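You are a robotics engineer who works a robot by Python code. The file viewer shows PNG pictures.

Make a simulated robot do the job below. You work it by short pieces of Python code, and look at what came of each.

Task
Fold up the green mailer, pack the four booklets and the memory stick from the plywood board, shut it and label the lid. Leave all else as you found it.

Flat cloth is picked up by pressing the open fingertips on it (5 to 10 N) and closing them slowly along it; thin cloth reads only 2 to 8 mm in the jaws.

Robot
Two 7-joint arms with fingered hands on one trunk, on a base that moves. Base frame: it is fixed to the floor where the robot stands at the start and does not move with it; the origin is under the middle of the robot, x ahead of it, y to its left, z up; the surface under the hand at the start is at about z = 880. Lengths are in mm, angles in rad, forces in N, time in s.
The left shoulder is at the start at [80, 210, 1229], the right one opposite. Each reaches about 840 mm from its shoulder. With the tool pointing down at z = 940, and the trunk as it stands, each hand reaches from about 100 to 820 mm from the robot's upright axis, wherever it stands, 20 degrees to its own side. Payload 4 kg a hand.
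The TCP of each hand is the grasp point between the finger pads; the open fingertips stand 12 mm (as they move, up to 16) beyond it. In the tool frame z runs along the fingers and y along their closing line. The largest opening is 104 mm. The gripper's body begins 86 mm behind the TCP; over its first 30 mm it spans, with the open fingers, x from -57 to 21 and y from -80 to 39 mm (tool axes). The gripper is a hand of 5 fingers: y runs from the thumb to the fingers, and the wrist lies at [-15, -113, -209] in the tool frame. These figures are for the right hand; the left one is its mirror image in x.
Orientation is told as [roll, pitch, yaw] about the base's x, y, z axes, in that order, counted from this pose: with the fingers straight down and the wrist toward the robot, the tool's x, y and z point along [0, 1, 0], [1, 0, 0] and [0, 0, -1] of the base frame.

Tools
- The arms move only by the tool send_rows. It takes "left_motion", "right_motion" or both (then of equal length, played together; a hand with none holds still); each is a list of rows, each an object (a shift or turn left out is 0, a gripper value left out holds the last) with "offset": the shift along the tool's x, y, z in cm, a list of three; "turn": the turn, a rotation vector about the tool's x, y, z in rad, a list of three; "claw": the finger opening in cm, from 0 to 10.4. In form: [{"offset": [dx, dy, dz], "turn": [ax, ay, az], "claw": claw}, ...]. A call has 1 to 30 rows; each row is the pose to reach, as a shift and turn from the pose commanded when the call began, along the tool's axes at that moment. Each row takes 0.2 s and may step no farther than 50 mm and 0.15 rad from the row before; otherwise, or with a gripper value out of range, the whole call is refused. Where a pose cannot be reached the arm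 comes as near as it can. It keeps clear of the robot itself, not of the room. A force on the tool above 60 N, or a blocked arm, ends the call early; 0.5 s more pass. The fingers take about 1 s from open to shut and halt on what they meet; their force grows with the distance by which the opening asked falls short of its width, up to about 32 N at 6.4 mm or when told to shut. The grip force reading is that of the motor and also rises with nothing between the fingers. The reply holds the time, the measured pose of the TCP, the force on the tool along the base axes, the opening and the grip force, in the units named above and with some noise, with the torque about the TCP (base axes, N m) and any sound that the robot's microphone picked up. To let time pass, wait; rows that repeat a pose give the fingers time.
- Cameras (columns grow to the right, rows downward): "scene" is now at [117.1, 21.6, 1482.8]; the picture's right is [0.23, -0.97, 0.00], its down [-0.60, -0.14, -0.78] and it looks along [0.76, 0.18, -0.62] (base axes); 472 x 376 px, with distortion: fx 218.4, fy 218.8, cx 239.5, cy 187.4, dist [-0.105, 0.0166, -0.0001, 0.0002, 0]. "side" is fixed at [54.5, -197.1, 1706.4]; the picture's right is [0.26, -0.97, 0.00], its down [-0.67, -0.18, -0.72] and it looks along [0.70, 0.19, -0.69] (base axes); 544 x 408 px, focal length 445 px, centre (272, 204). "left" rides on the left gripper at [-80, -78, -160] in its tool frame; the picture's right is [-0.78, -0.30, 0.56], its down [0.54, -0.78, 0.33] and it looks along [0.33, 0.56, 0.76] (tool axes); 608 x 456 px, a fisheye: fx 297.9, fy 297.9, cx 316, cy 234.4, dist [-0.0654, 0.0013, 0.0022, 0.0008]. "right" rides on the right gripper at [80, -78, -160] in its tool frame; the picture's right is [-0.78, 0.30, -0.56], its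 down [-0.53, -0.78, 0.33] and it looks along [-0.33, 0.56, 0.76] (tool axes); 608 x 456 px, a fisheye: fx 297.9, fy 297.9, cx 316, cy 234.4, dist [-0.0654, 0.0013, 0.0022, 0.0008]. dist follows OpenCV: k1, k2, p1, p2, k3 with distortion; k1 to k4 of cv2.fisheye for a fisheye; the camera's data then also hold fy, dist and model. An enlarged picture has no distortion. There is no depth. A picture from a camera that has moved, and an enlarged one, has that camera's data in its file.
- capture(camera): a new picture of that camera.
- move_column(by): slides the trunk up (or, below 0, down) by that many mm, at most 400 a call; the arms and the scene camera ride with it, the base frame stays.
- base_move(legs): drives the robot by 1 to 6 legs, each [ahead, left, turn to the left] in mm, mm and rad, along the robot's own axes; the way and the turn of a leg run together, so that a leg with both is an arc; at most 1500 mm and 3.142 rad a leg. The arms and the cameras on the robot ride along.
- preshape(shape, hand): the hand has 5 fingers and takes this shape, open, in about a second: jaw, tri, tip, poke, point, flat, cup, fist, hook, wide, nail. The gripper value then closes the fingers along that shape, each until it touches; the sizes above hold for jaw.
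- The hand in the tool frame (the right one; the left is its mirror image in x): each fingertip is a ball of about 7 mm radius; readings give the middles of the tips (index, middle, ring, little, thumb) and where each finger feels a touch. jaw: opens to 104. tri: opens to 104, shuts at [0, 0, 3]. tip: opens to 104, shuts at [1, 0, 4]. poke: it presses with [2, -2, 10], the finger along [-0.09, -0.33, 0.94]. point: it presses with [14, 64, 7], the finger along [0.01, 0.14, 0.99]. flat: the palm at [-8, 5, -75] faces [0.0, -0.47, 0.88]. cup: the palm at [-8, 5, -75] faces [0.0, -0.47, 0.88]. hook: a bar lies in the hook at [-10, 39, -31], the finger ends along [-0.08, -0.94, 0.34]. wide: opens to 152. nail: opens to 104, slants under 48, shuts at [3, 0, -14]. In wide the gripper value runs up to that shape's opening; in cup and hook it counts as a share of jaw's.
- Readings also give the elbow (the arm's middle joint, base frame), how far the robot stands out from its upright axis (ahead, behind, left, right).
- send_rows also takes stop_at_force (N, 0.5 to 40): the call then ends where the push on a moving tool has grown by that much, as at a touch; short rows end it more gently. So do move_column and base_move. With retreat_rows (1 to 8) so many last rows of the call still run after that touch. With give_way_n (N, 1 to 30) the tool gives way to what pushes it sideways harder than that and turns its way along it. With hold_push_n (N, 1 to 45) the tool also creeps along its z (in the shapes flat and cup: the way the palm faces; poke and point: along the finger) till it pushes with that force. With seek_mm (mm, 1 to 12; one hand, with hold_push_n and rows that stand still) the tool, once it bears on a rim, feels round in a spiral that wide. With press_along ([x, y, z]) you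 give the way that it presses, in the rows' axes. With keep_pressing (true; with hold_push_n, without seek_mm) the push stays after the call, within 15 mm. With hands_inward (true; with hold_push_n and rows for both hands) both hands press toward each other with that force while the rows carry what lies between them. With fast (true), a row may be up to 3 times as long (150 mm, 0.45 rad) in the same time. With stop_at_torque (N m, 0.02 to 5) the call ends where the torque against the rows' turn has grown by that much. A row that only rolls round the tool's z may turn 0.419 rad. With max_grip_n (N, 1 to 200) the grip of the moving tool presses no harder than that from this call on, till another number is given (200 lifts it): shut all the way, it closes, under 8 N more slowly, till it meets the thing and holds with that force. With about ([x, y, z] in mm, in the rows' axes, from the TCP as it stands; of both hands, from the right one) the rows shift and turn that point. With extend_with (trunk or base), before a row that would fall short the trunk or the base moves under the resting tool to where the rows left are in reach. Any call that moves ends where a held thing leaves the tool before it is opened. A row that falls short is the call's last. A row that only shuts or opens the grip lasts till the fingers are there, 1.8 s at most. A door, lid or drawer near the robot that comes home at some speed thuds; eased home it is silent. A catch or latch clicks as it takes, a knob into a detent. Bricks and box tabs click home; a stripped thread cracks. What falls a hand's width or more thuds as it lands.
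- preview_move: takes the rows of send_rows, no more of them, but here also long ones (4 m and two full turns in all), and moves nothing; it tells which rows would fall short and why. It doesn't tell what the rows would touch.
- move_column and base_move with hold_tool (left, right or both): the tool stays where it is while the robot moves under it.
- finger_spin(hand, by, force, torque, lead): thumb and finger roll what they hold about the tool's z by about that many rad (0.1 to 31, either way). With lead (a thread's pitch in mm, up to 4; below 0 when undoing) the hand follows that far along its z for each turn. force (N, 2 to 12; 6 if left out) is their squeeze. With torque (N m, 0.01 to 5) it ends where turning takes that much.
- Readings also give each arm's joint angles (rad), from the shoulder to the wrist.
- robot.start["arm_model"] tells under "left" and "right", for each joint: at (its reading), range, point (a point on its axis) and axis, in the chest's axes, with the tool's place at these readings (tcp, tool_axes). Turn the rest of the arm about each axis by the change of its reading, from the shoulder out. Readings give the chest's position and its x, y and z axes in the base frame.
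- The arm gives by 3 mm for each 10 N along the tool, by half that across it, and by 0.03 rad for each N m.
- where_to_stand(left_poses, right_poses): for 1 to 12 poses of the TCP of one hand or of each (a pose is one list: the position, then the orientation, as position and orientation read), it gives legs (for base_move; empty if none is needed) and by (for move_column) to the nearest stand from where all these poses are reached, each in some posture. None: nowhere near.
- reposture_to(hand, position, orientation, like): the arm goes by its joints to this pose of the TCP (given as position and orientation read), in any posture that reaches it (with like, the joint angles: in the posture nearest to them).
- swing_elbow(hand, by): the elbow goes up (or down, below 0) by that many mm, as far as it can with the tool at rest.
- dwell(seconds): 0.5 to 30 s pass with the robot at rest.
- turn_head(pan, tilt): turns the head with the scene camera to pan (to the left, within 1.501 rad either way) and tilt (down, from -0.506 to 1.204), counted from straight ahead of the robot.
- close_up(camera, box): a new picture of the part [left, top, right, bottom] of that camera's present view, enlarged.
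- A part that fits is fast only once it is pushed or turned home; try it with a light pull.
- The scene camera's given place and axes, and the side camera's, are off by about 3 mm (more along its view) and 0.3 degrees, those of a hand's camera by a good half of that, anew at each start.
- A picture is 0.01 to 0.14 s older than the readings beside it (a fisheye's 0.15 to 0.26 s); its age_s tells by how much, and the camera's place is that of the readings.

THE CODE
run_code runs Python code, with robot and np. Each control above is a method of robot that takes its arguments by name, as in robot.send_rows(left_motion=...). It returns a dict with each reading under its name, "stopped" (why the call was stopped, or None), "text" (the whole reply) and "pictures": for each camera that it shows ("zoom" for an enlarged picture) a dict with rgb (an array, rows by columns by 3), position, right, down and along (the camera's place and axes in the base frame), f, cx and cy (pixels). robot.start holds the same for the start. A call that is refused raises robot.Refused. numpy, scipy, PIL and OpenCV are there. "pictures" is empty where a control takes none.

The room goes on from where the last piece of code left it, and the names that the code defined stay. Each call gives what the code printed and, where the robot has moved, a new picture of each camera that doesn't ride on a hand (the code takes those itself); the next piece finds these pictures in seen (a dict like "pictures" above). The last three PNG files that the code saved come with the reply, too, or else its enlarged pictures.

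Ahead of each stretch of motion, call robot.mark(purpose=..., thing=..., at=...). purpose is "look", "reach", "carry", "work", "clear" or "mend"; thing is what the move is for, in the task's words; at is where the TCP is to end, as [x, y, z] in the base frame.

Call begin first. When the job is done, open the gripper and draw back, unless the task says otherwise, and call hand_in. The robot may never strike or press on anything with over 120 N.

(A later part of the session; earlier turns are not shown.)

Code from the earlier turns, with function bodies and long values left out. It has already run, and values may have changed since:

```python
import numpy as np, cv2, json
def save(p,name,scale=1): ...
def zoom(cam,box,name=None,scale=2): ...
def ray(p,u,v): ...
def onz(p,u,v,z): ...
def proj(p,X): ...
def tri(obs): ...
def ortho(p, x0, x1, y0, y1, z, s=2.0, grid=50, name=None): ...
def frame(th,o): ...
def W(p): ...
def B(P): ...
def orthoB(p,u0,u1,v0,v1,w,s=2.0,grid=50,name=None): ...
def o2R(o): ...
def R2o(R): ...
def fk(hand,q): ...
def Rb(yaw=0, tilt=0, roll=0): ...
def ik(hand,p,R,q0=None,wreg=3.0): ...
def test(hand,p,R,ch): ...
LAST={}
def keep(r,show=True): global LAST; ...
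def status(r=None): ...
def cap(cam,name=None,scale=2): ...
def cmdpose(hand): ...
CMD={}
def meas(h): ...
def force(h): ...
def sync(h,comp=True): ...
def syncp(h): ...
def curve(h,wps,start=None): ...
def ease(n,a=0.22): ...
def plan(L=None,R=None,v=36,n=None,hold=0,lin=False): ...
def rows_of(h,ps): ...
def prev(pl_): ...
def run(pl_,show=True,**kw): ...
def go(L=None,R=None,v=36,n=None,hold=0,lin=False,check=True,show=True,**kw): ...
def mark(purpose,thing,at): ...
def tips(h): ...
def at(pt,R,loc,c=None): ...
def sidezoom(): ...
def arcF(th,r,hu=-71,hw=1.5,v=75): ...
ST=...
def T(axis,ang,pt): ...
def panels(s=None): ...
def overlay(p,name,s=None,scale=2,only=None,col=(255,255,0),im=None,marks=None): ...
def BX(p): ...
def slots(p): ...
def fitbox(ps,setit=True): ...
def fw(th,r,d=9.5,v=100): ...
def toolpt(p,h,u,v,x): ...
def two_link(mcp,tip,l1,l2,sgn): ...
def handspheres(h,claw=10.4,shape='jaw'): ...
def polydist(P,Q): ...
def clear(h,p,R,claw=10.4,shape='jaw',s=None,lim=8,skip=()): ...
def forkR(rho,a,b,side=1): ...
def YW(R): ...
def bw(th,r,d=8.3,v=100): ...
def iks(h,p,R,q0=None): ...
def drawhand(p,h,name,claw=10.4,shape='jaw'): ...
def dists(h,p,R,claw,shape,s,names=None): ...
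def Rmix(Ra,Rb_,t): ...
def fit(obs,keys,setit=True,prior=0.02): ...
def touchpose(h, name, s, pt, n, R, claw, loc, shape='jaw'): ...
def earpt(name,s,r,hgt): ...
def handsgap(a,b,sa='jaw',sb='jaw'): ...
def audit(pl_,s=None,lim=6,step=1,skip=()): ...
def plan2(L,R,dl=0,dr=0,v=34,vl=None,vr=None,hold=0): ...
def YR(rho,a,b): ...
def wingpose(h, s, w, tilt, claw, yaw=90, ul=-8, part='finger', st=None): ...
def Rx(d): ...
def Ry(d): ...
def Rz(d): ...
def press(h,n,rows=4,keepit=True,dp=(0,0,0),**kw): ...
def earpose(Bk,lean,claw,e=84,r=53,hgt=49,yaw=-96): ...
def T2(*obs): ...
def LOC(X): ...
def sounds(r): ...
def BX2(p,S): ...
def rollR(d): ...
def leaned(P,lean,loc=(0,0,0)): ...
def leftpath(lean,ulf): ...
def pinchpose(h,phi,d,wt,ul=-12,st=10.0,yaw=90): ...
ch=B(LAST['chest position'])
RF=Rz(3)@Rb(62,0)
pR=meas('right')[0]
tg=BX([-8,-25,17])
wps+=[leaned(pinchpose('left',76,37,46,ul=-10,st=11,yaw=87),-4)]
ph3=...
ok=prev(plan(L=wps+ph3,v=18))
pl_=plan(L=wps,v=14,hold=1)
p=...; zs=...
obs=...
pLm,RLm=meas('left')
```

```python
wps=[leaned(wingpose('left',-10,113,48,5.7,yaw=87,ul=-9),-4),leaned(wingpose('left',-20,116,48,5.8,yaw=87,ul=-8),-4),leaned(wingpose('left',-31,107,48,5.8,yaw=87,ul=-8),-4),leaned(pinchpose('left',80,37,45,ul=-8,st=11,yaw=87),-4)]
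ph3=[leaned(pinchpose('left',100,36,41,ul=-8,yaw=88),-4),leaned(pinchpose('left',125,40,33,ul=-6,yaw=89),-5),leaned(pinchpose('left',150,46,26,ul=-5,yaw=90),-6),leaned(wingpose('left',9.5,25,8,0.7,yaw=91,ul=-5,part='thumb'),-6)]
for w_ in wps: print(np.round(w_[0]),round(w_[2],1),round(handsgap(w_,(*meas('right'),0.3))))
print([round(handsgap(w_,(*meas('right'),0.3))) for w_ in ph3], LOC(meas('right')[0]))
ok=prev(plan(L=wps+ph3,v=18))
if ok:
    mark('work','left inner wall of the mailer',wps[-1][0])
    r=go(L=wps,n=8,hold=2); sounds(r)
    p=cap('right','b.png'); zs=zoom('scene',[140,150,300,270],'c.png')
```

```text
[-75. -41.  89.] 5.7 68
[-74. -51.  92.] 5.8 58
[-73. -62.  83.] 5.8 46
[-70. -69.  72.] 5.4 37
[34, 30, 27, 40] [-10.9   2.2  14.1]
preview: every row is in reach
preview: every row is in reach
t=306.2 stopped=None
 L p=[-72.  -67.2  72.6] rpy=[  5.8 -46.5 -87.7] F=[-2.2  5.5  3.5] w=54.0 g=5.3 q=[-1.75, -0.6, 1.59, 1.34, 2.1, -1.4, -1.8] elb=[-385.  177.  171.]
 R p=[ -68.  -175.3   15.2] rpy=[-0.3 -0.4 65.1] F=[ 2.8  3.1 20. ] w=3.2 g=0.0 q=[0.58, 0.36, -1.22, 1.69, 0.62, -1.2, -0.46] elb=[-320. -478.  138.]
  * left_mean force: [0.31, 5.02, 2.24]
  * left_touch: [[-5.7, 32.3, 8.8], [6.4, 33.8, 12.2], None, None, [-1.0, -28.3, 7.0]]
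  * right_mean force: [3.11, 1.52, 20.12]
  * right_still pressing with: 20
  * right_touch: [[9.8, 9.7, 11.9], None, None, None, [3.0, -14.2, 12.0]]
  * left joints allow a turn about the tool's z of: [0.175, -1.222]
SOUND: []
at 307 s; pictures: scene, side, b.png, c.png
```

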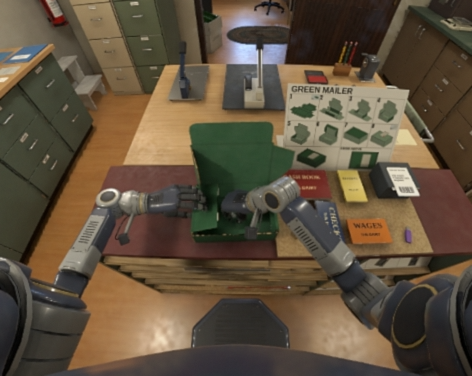

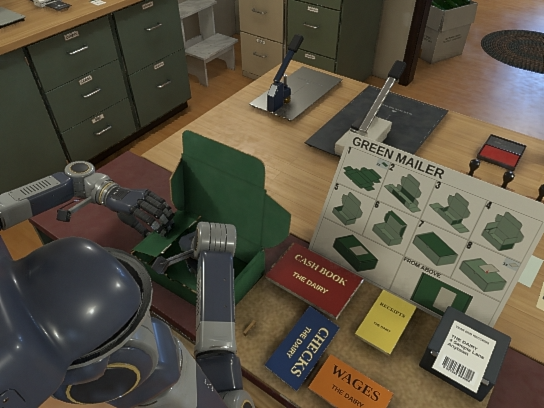

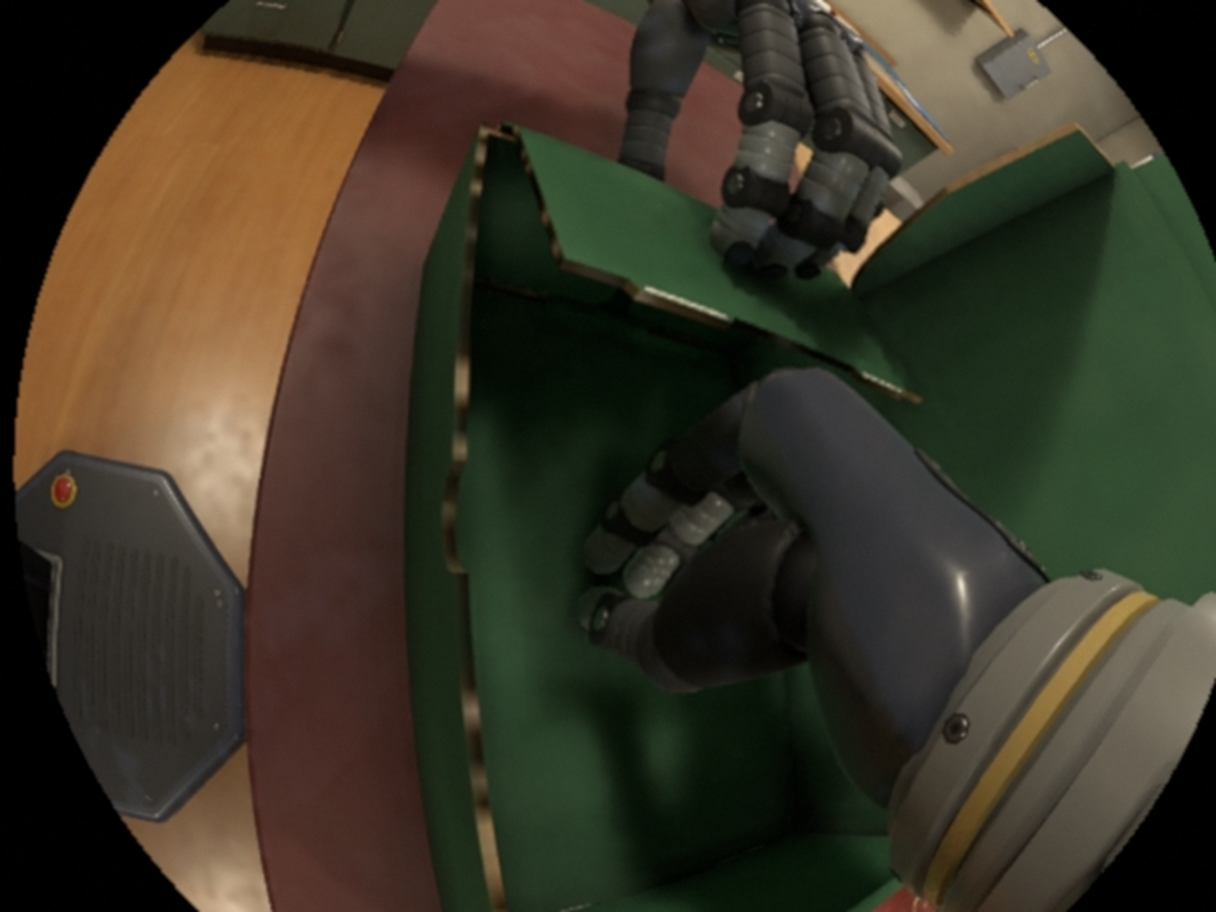

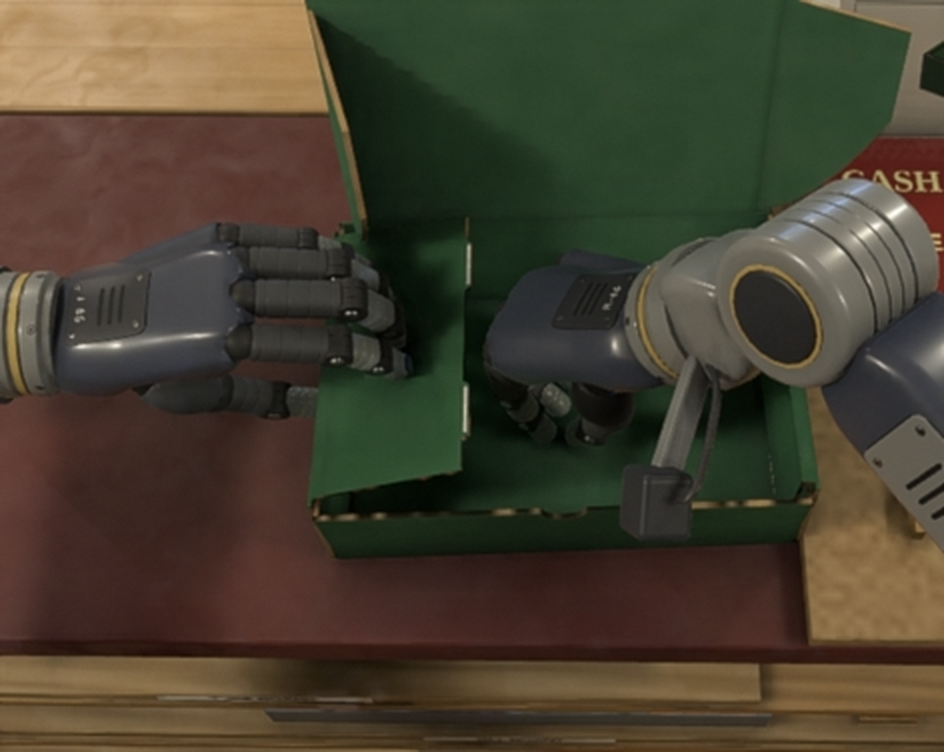

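```python
z1=zoom('right',[215,55,415,215],'a.png')
im=z1['rgb'].astype(float); im=np.clip(255*(im/255)**0.55,0,255).astype(np.uint8)
from PIL import Image
Image.fromarray(im).resize((im.shape[1]*2,im.shape[0]*2),Image.BICUBIC).save('a.png')
ST.update(sL=89,pL=30,iL=48,eFL=90,eBL=90,dL=90,lid=-4)
overlay(z1,'b.png')
```

```text
at 307 s; pictures: a.png, b.png
```

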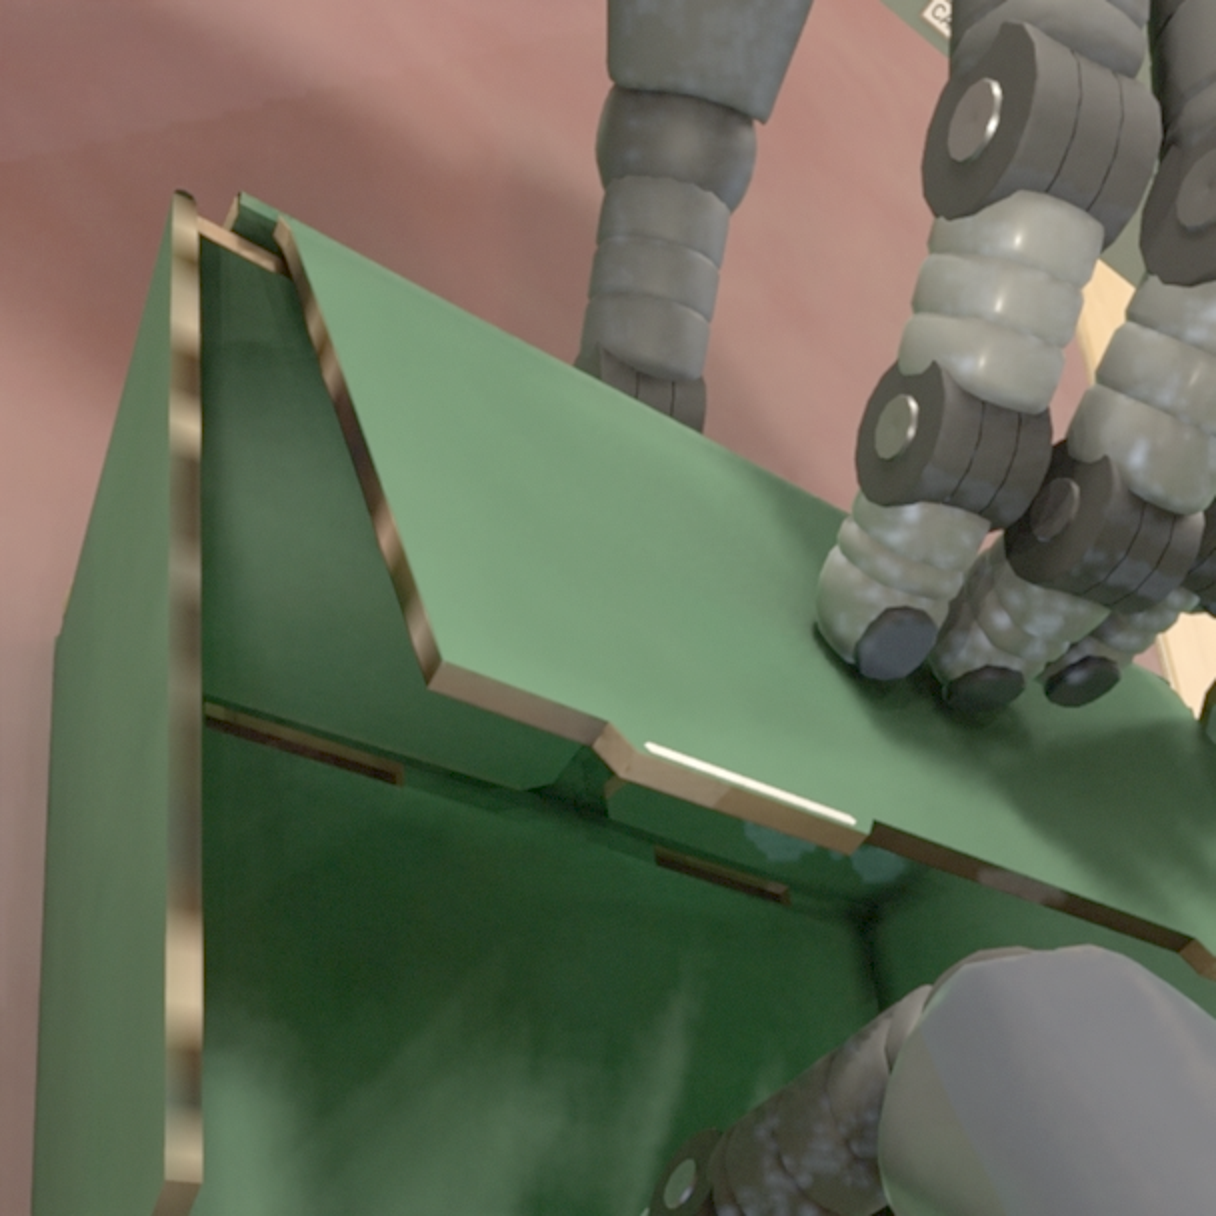

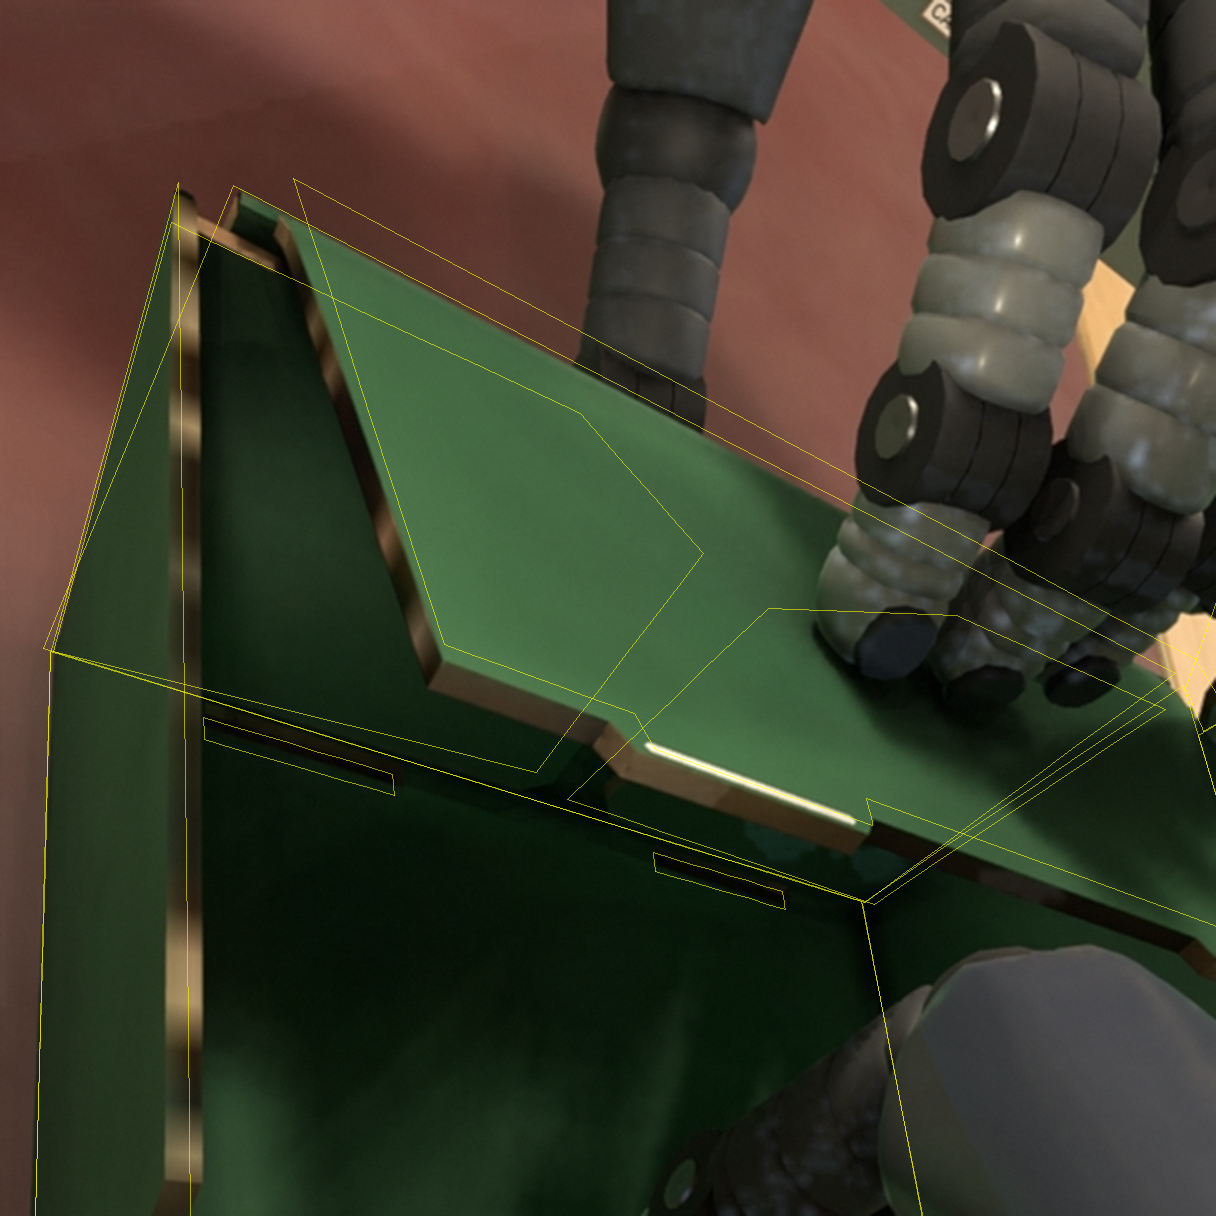

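```python
ph3=[leaned(pinchpose('left',102,36,41,ul=-8,st=12.5,yaw=88),-4),leaned(pinchpose('left',125,40,33,ul=-6,st=12.5,yaw=89),-5),leaned(pinchpose('left',148,46,26,ul=-5,st=12,yaw=91),-6),leaned(pinchpose('left',164,46,26,ul=-5,st=11.5,yaw=92),-6),leaned(wingpose('left',10.3,27,13,0.7,yaw=93,ul=-5,part='thumb'),-6)]
for w_ in ph3: print(np.round(LOC(w_[0]),1),round(w_[2],1))
pl_=plan(L=ph3,n=16); e=pl_['left'][-1]; pl_['left']+=[(e[0],e[1],0.0)]*3
if prev(pl_):
    mark('work','left inner wall of the mailer',e[0])
    r=run(pl_); sounds(r)
    p=cap('right','b.png'); z1=zoom('right',[215,55,415,215],'a.png'); zs=zoom('scene',[140,150,300,270],'c.png')
```

```text
[ -7.1 108.8  63.2] 5.1
[ -5.5 107.4  50.5] 4.7
[ -5.4 109.1  37.1] 3.7
[ -5.7 113.6  32.9] 2.5
[ -5.6 121.2  32. ] 0.7
preview: left hand would fall short: row 15, 16, 17 (row 15: joint 1 at its end (1 is at the shoulder); short by 3.0 mm and 0.035 rad; another posture of the arm reaches the last pose; with extend_with the robot looks for a place from which the rows are in reach)
at 307 s; pictures: scene, side
```

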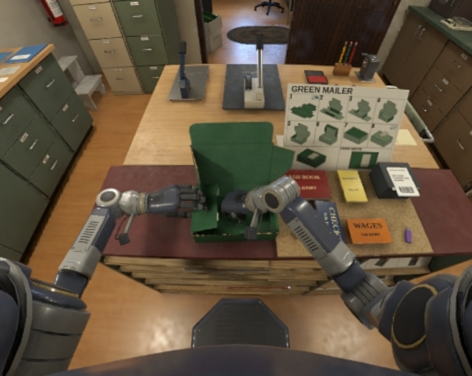

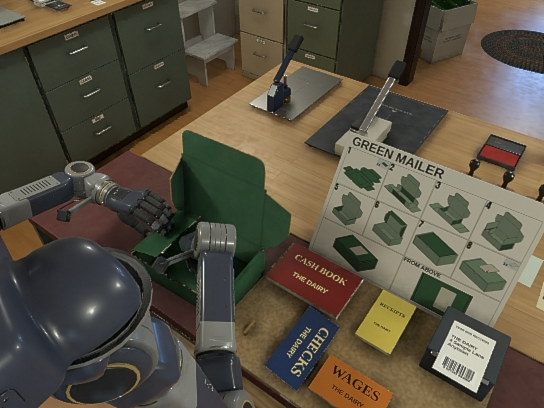

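```python
ph3=[leaned(pinchpose('left',102,36,41,ul=-8,st=12.5,yaw=88),-5),leaned(pinchpose('left',125,40,33,ul=-6,st=12.5,yaw=89),-7),leaned(pinchpose('left',148,46,26,ul=-4,st=12,yaw=90),-9),leaned(pinchpose('left',164,46,26,ul=-3,st=11.5,yaw=91),-10),leaned(wingpose('left',10.3,27,13,0.7,yaw=91,ul=-3,part='thumb'),-10)]
pl_=plan(L=ph3,n=16); e=pl_['left'][-1]; pl_['left']+=[(e[0],e[1],0.0)]*3
if prev(pl_):
    mark('work','left inner wall of the mailer',e[0])
    r=run(pl_); sounds(r)
    p=cap('right','b.png'); z1=zoom('right',[215,55,415,215],'a.png'); zs=zoom('scene',[140,150,300,270],'c.png')
```

```text
preview: every row is in reach
t=311.2 stopped=None
 L p=[-68.6 -58.   32.5] rpy=[ 10.1 -12.7 -89.9] F=[-0.4  1.3 -0.3] w=21.8 g=21.1 q=[-1.82, -0.81, 1.42, 1.65, 1.61, -1.08, -1.44] elb=[-361.  231.  216.]
 R p=[ -68.9 -177.7   14.6] rpy=[-0.3 -0.2 65.1] F=[-0.5  0.5 20. ] w=4.8 g=0.1 q=[0.58, 0.36, -1.22, 1.69, 0.62, -1.21, -0.46] elb=[-319. -479.  136.]
  * left_mean force: [-0.22, 1.29, -0.05]
  * left_touch: [[-6.5, 13.2, 2.9], [11.0, 12.2, 3.5], [28.0, 11.8, 0.3], None, [-1.8, -8.5, 2.6]]
  * right_mean force: [0.69, 0.2, 19.73]
  * right_still pressing with: 20
  * right_touch: [None, None, None, None, [3.3, -12.0, 12.6]]
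  * left joints allow a turn about the tool's z of: [0.0, -3.142]
SOUND: []
at 313 s; pictures: scene, side, b.png, a.png, c.png
```

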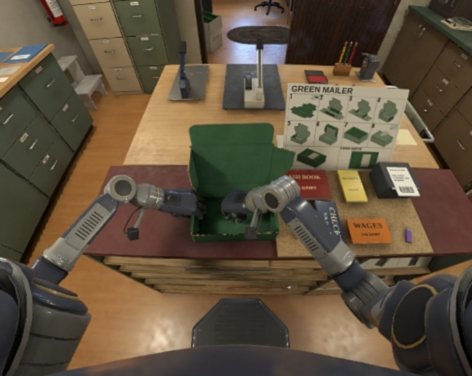

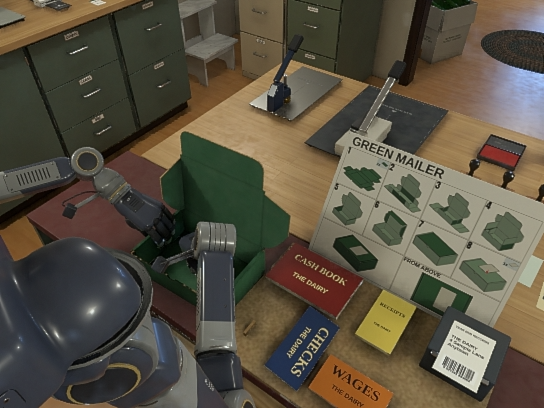

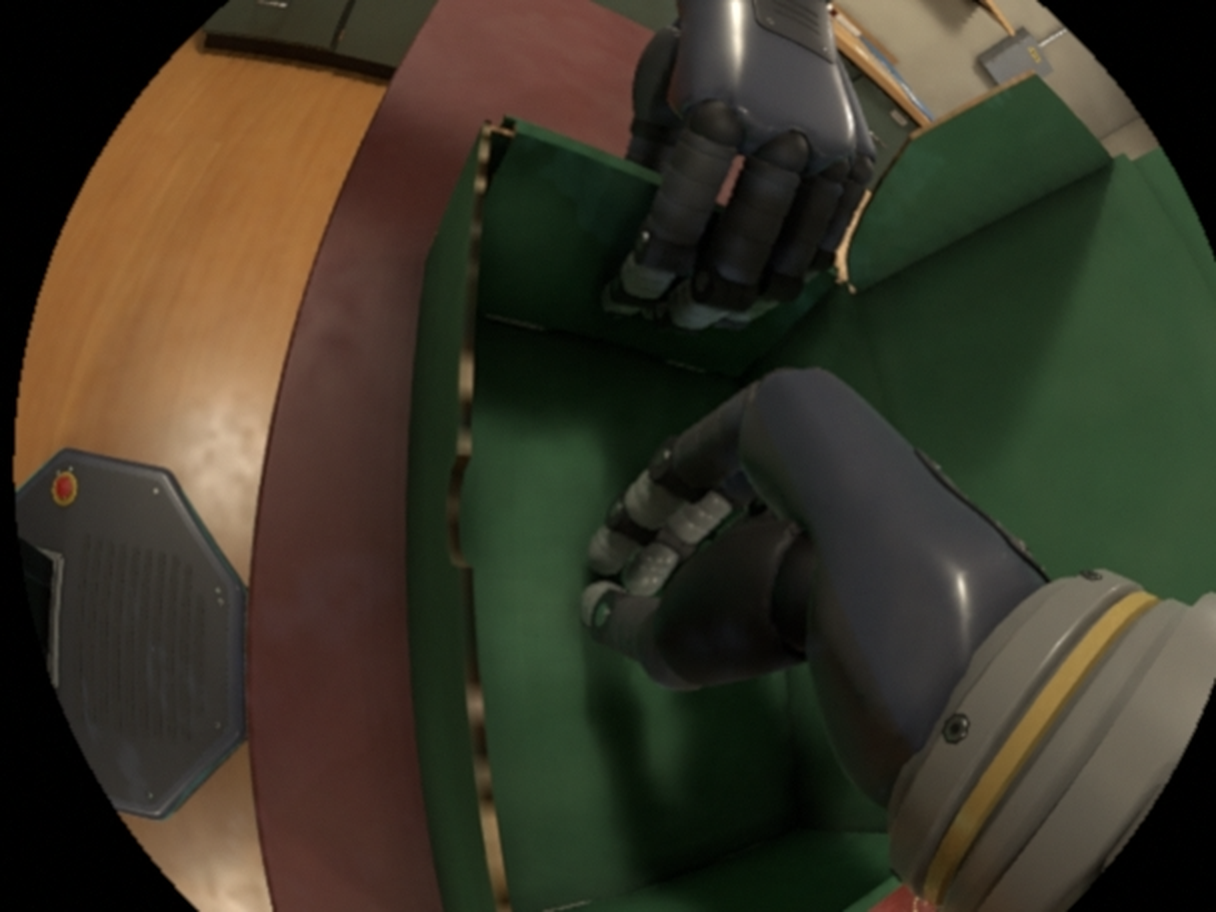

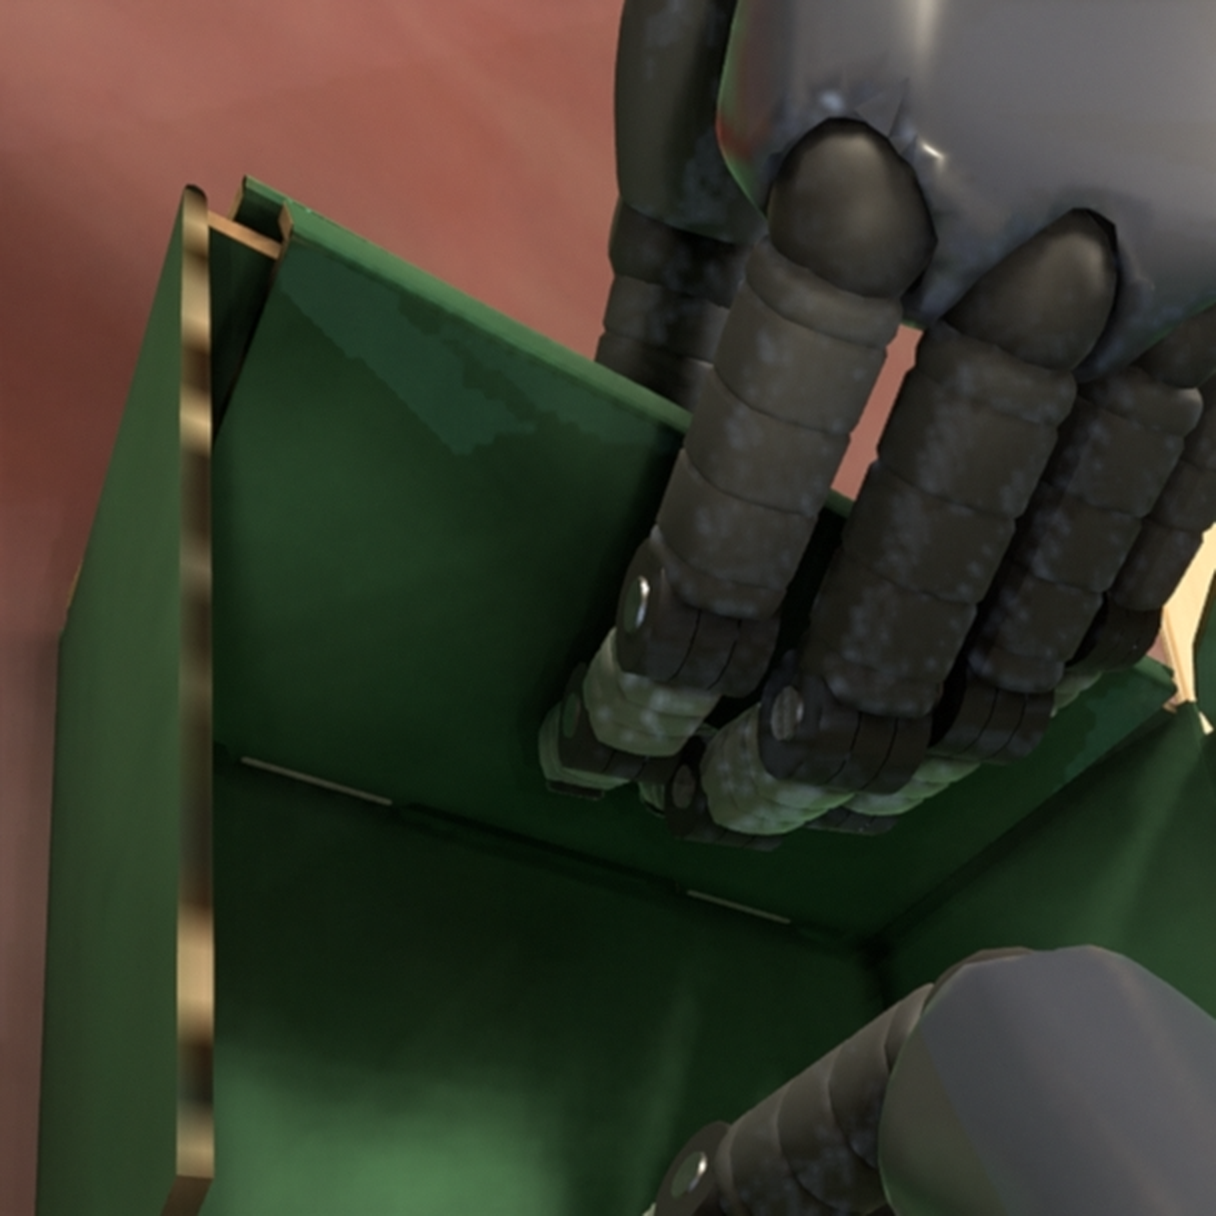

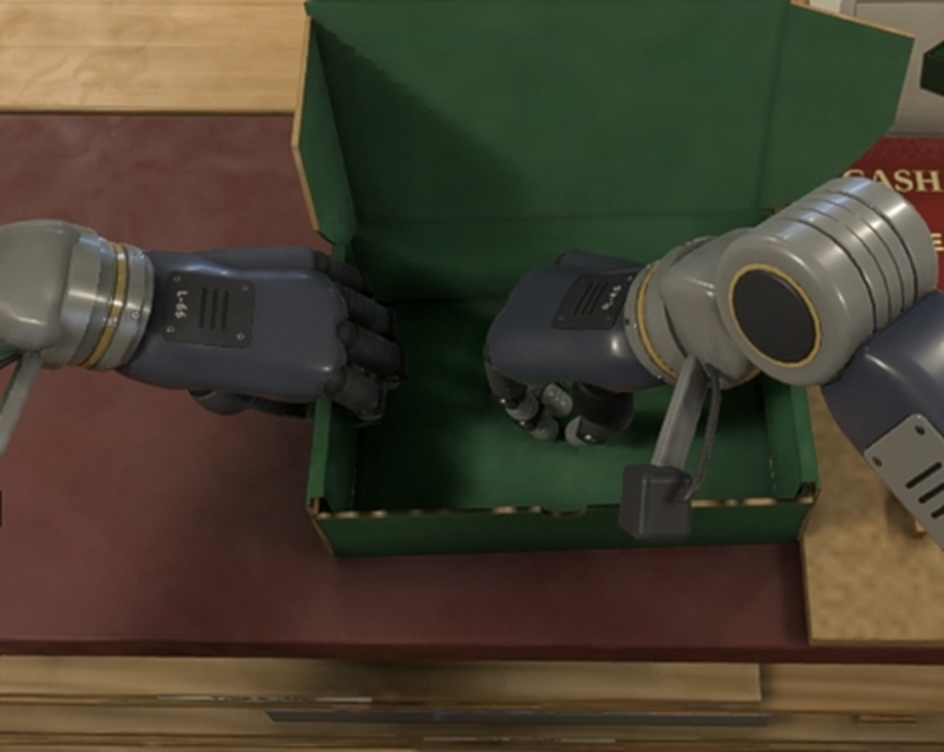

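```python
pL,RL=meas('left'); tc=pL+RL@np.array([0,-8.5,2.6])
Rn=leaned((np.zeros(3),Rz(ST['yaw'])@Rb(-91,21),0),-10)[1]
P2=at(tc+[0,0,0.5],Rn,(0,-3.5,2.6),0.0); print(P2[0],LOC(P2[0]))
mark('work','left inner wall of the mailer',P2[0])
r=go(L=[P2],n=4,hold=2,max_grip_n=200); sounds(r)
z1=zoom('right',[215,55,415,215],'a.png')
```

```text
[-68.7 -52.7  32.3] [ -4.3 126.2  32.3]
preview: every row is in reach
t=314.2 stopped=None
 L p=[-69.  -53.9  33.1] rpy=[ 10.5 -19.8 -91.8] F=[2.8 0.3 0.4] w=10.7 g=32.2 q=[-1.78, -0.76, 1.45, 1.56, 1.75, -1.17, -1.62] elb=[-373.  220.  205.]
 R p=[ -69.3 -177.3   14.9] rpy=[-0.3 -0.2 65.1] F=[ 0.2  1.7 17.2] w=3.8 g=0.0 q=[0.58, 0.36, -1.22, 1.69, 0.62, -1.21, -0.45] elb=[-322. -478.  136.]
  * left_mean force: [2.65, -1.3, 0.09]
  * left_touch: [[-7.4, 7.4, 1.5], [11.5, 7.2, 1.2], [27.6, 7.2, -1.2], [42.6, 11.2, -12.8], [-0.2, -4.3, 3.0]]
  * right_mean force: [0.52, 0.55, 20.39]
  * right_still pressing with: 20
  * right_touch: [None, None, None, None, [3.3, -12.3, 11.7]]
  * left joints allow a turn about the tool's z of: [0.175, -3.316]
SOUND: []
at 314 s; pictures: scene, side, a.png
```

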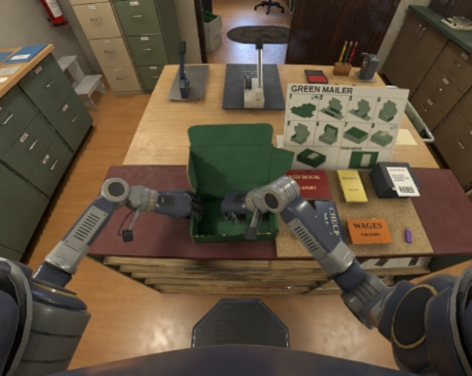

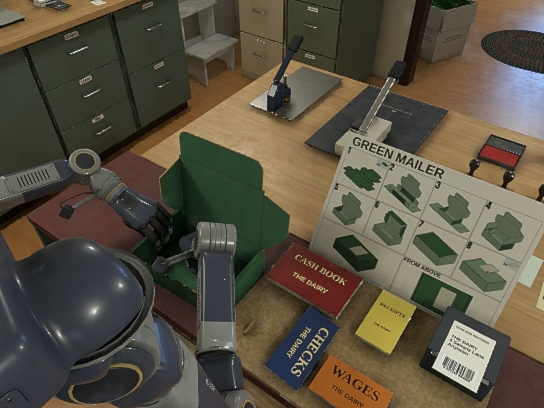

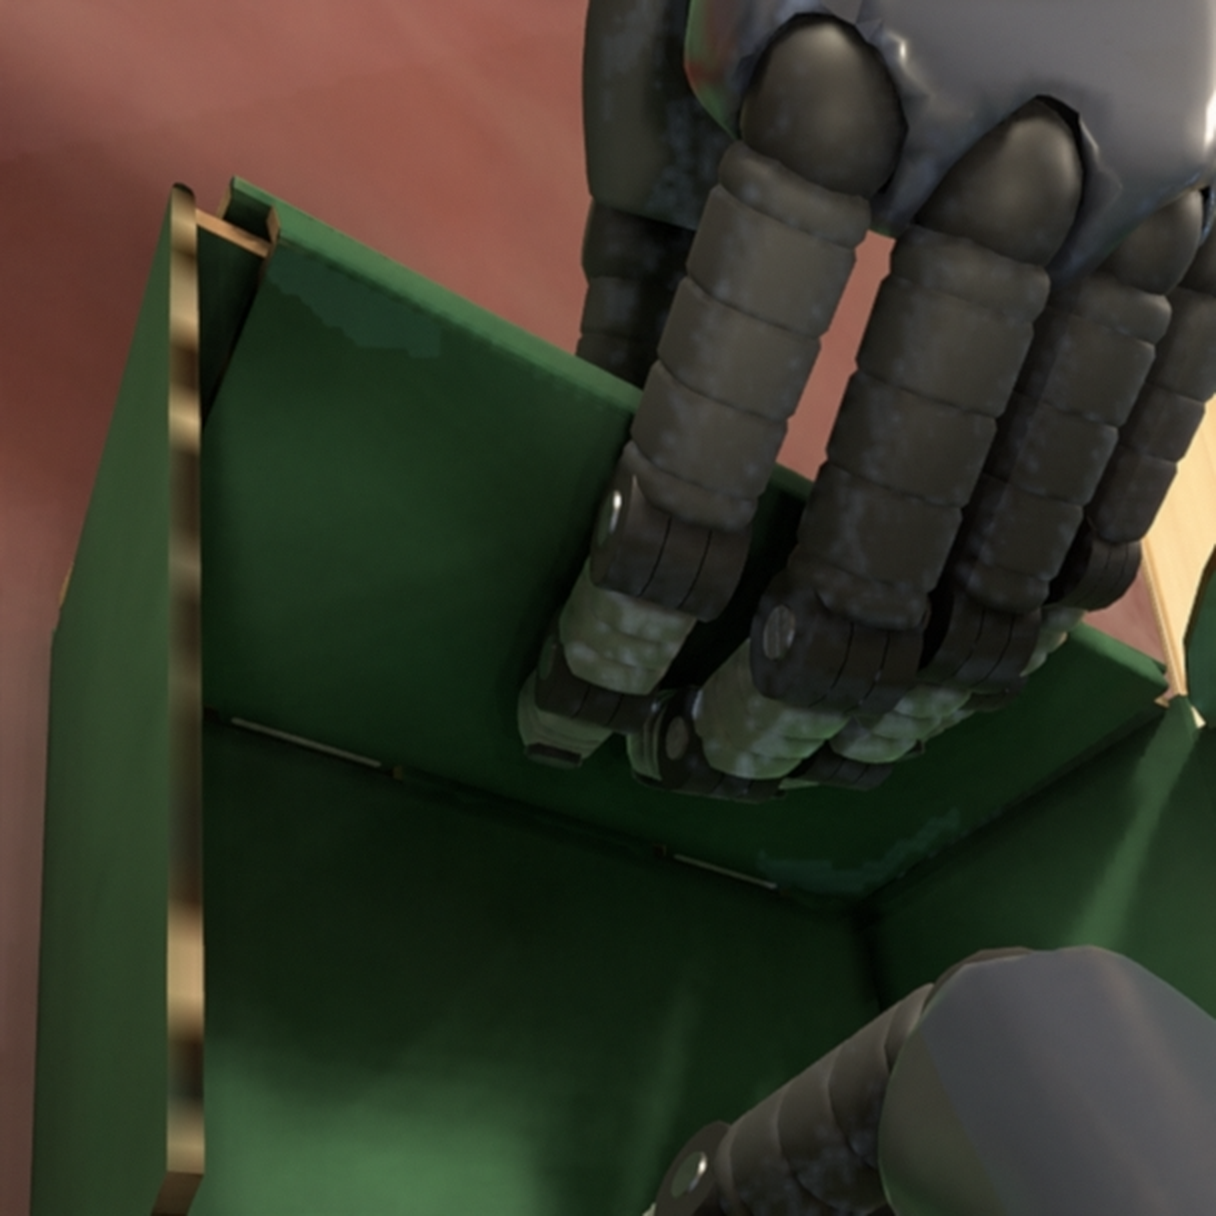

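```python
pl=cap('left','b.png'); z4=zoom('left',[330,170,450,290],'c.png')
```

```text
at 314 s; pictures: b.png, c.png
```

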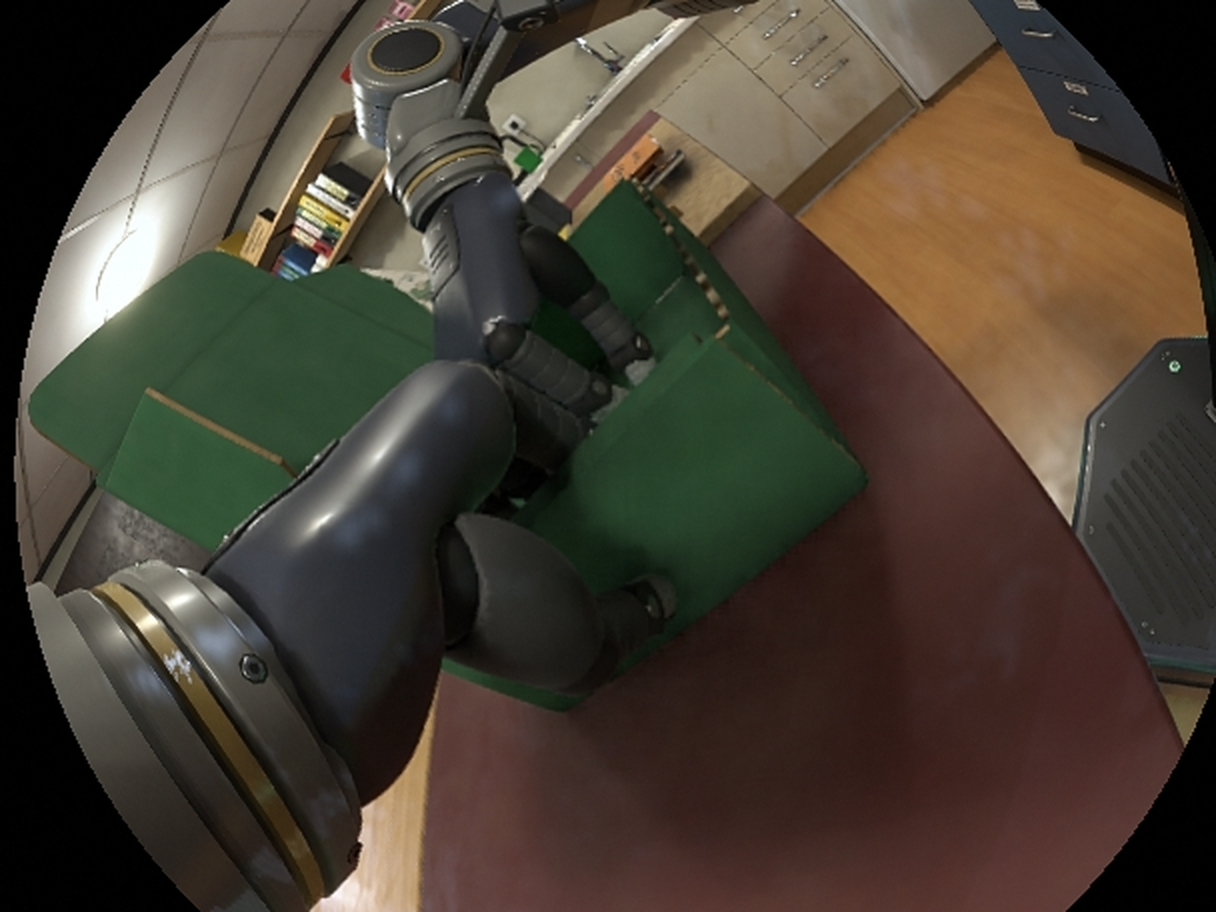

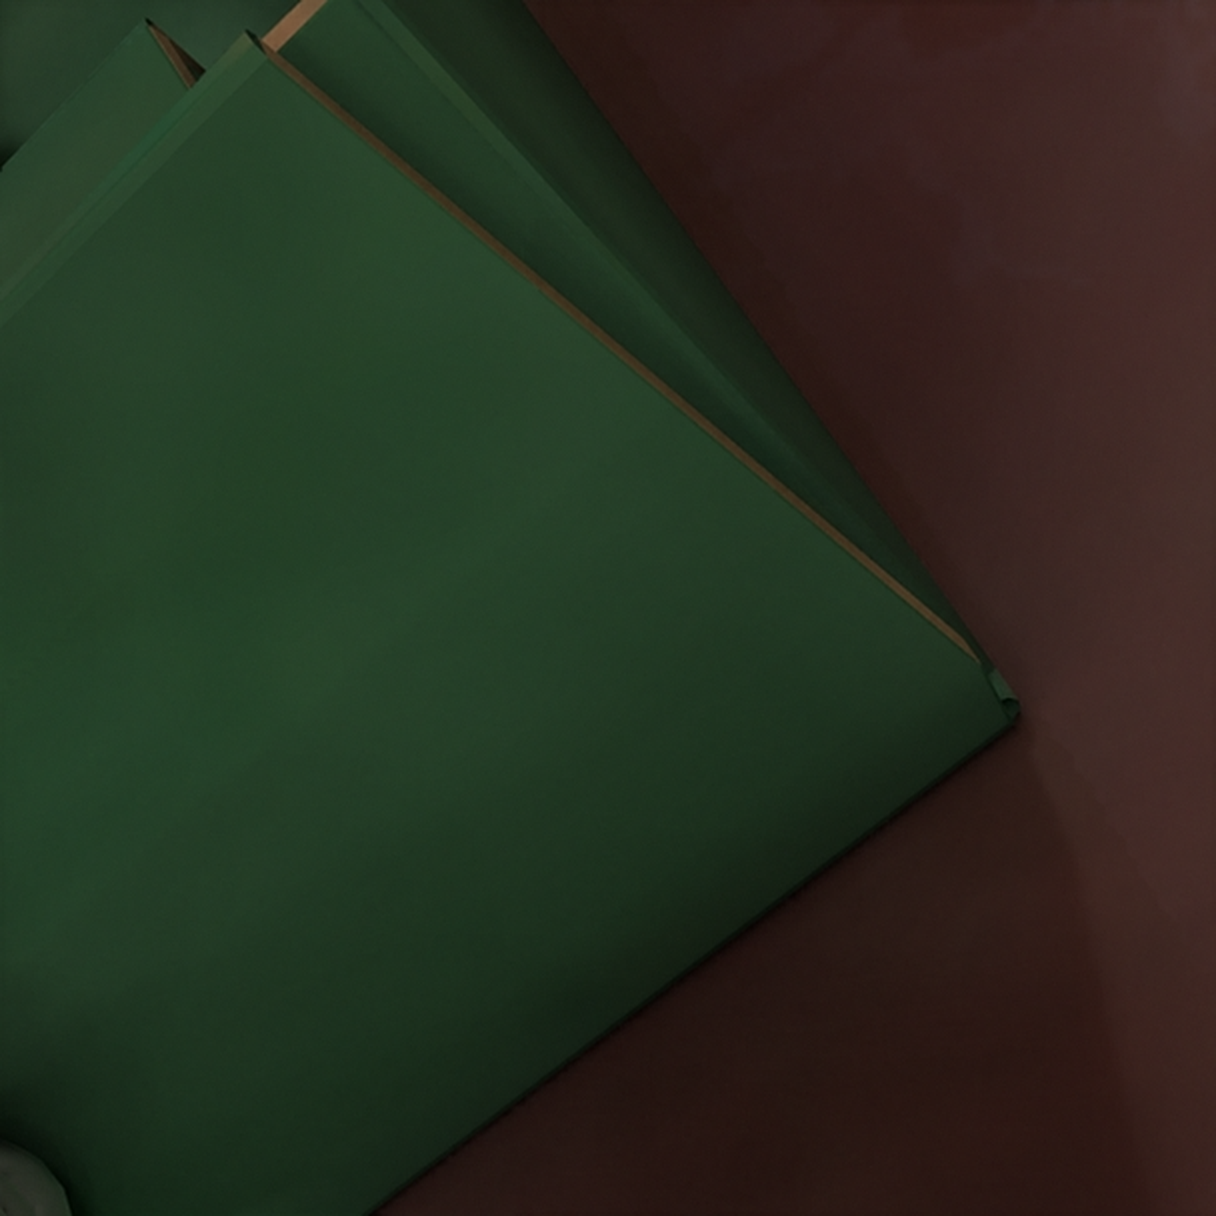

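```python
Xi,e=T2((z4,147,20),(z1,277,236)); print('inner',np.round(Xi,1),np.round(LOC(Xi),1),e)
Xs,e=T2((z4,250,32),(z1,235,183)); print('side top',np.round(Xs,1),np.round(LOC(Xs),1),e)
Xb,e=T2((z4,1018,715),(z1,55,632)); print('corner',np.round(Xb,1),np.round(LOC(Xb),1),e)
PLm=(*meas('left'),0.7); THR=np.array([0.7,2.2,0.2])
tgt=Xi+Rz(ST['yaw'])@np.array([10,1.0,7.5])
for y_,t_ in [(5,33),(0,33),(0,38),(8,38)]:
    P=at(tgt,Rz(ST['yaw'])@Rb(y_,t_),THR,0); print(y_,t_,np.round(P[0]),round(handsgap(PLm,P)))
RS=Rz(ST['yaw'])@Rb(4,35); PS=at(tgt,RS,THR,0)
pR,RR=meas('right'); RR=CMD['right'][1]
Rw=[(pR+[-3,0,40],Rmix(RR,RS,0.1),0.3),(np.array([-95,-165,102.]),Rmix(RR,RS,0.45),0),(PS[0]+[-8,-35,34],Rmix(RR,RS,0.9),0),(PS[0]+[-1,0,16],RS,0)]
pl_=plan(R=Rw,v=32); print(len(pl_['right']))
audit(pl_,s={'pL':90,'iL':90,'dL':76,'v':-175},lim=8)
```

```text
inner [-138.8  -64.6   74.9] [-75.  118.3  74.9] [0.8, 0.8]
side top [-143.3  -58.    73.3] [-79.1 125.2  73.3] [0.5, 0.5]
corner [-142.3  -56.9   -1.8] [-78.1 126.3  -1.8] [0.5, 0.5]
5 33 [-131.  -64.   81.] 11
0 33 [-131.  -64.   81.] 11
0 38 [-131.  -64.   81.] 12
8 38 [-131.  -64.   81.] 13
14
0 gap 58 R[ -69. -177.   17.]: mT:base=3 t2:base=3 tT:base=4 m3:base=4 iT:base=4 i3:base=4 mT:table=6 t2:table=6 tT:table=7
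12 gap 19 
13 gap 11 R[-132.  -64.   97.]: t2:iL=6 tT:iL=6 t2:sL=8 tT:sL=8
preview: every row is in reach
at 314 s; pictures: scene, side
```

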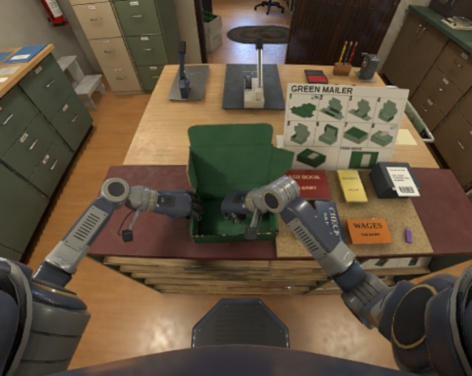

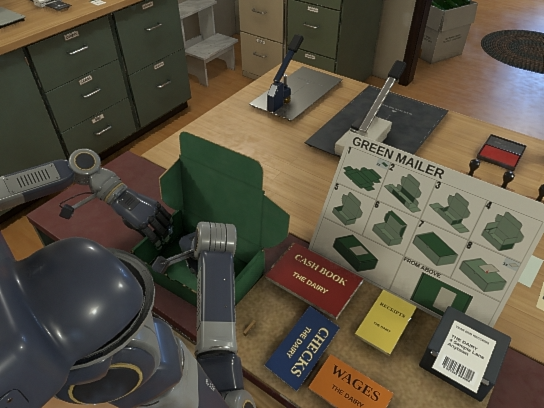

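```python
ST.update(v=-175.3,pL=70,iL=110,sL=89.5,dL=76)
pL,RL=CMD['left']
r=run({'left':[(pL+[0,0,-1.5],RL,0)]*2},show=False,max_grip_n=17)
mark('reach','top of the left double wall of the mailer',Rw[-1][0])
r=run(pl_,max_grip_n=200); sounds(r)
pRm,RRm=meas('right')
for t in LAST['right_fingertips']: print(np.round(pRm+RRm@np.array(t),1))
print(LAST['right_fingertips'])
z4=zoom('left',[290,120,410,240],'a.png'); z5=zoom('right',[210,260,310,360],'b.png')
```

```text
t=319.9 stopped=None
 L p=[-68.8 -51.9  32. ] rpy=[ 10.4 -20.1 -91.7] F=[0.  1.4 3.1] w=12.9 g=16.6 q=[-1.77, -0.76, 1.45, 1.55, 1.75, -1.17, -1.63] elb=[-376.  220.  202.]
 R p=[-132.8  -63.8   95.6] rpy=[ -0.3 -35.1   7.5] F=[-0.8 -0.1 -0.4] w=0.1 g=31.6 q=[-0.59, 0.18, -0.93, 1.67, -1.08, -1.49, 1.33] elb=[-348. -398.  121.]
  * left_touch: [[-6.2, 5.6, 0.9], [10.6, 5.5, -0.3], [26.7, 6.2, -2.0], [42.0, 9.9, -12.7], [0.2, -4.2, 3.5]]
  * right joints allow a turn about the tool's z of: [2.269, -5.236]
SOUND: []
[-132.1  -56.9   92.9]
[-128.9  -74.5   94.8]
[-126.4  -90.8   97.6]
[-129.3 -105.8  108.9]
[-124.7  -64.   104.8]
[[6.8, -0.2, 3.1], [-11.1, 1.6, 2.1], [-27.6, 3.5, 0.1], [-42.1, 6.0, -11.8], [-1.2, 11.9, -2.9]]
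at 320 s; pictures: scene, side, a.png, b.png
```

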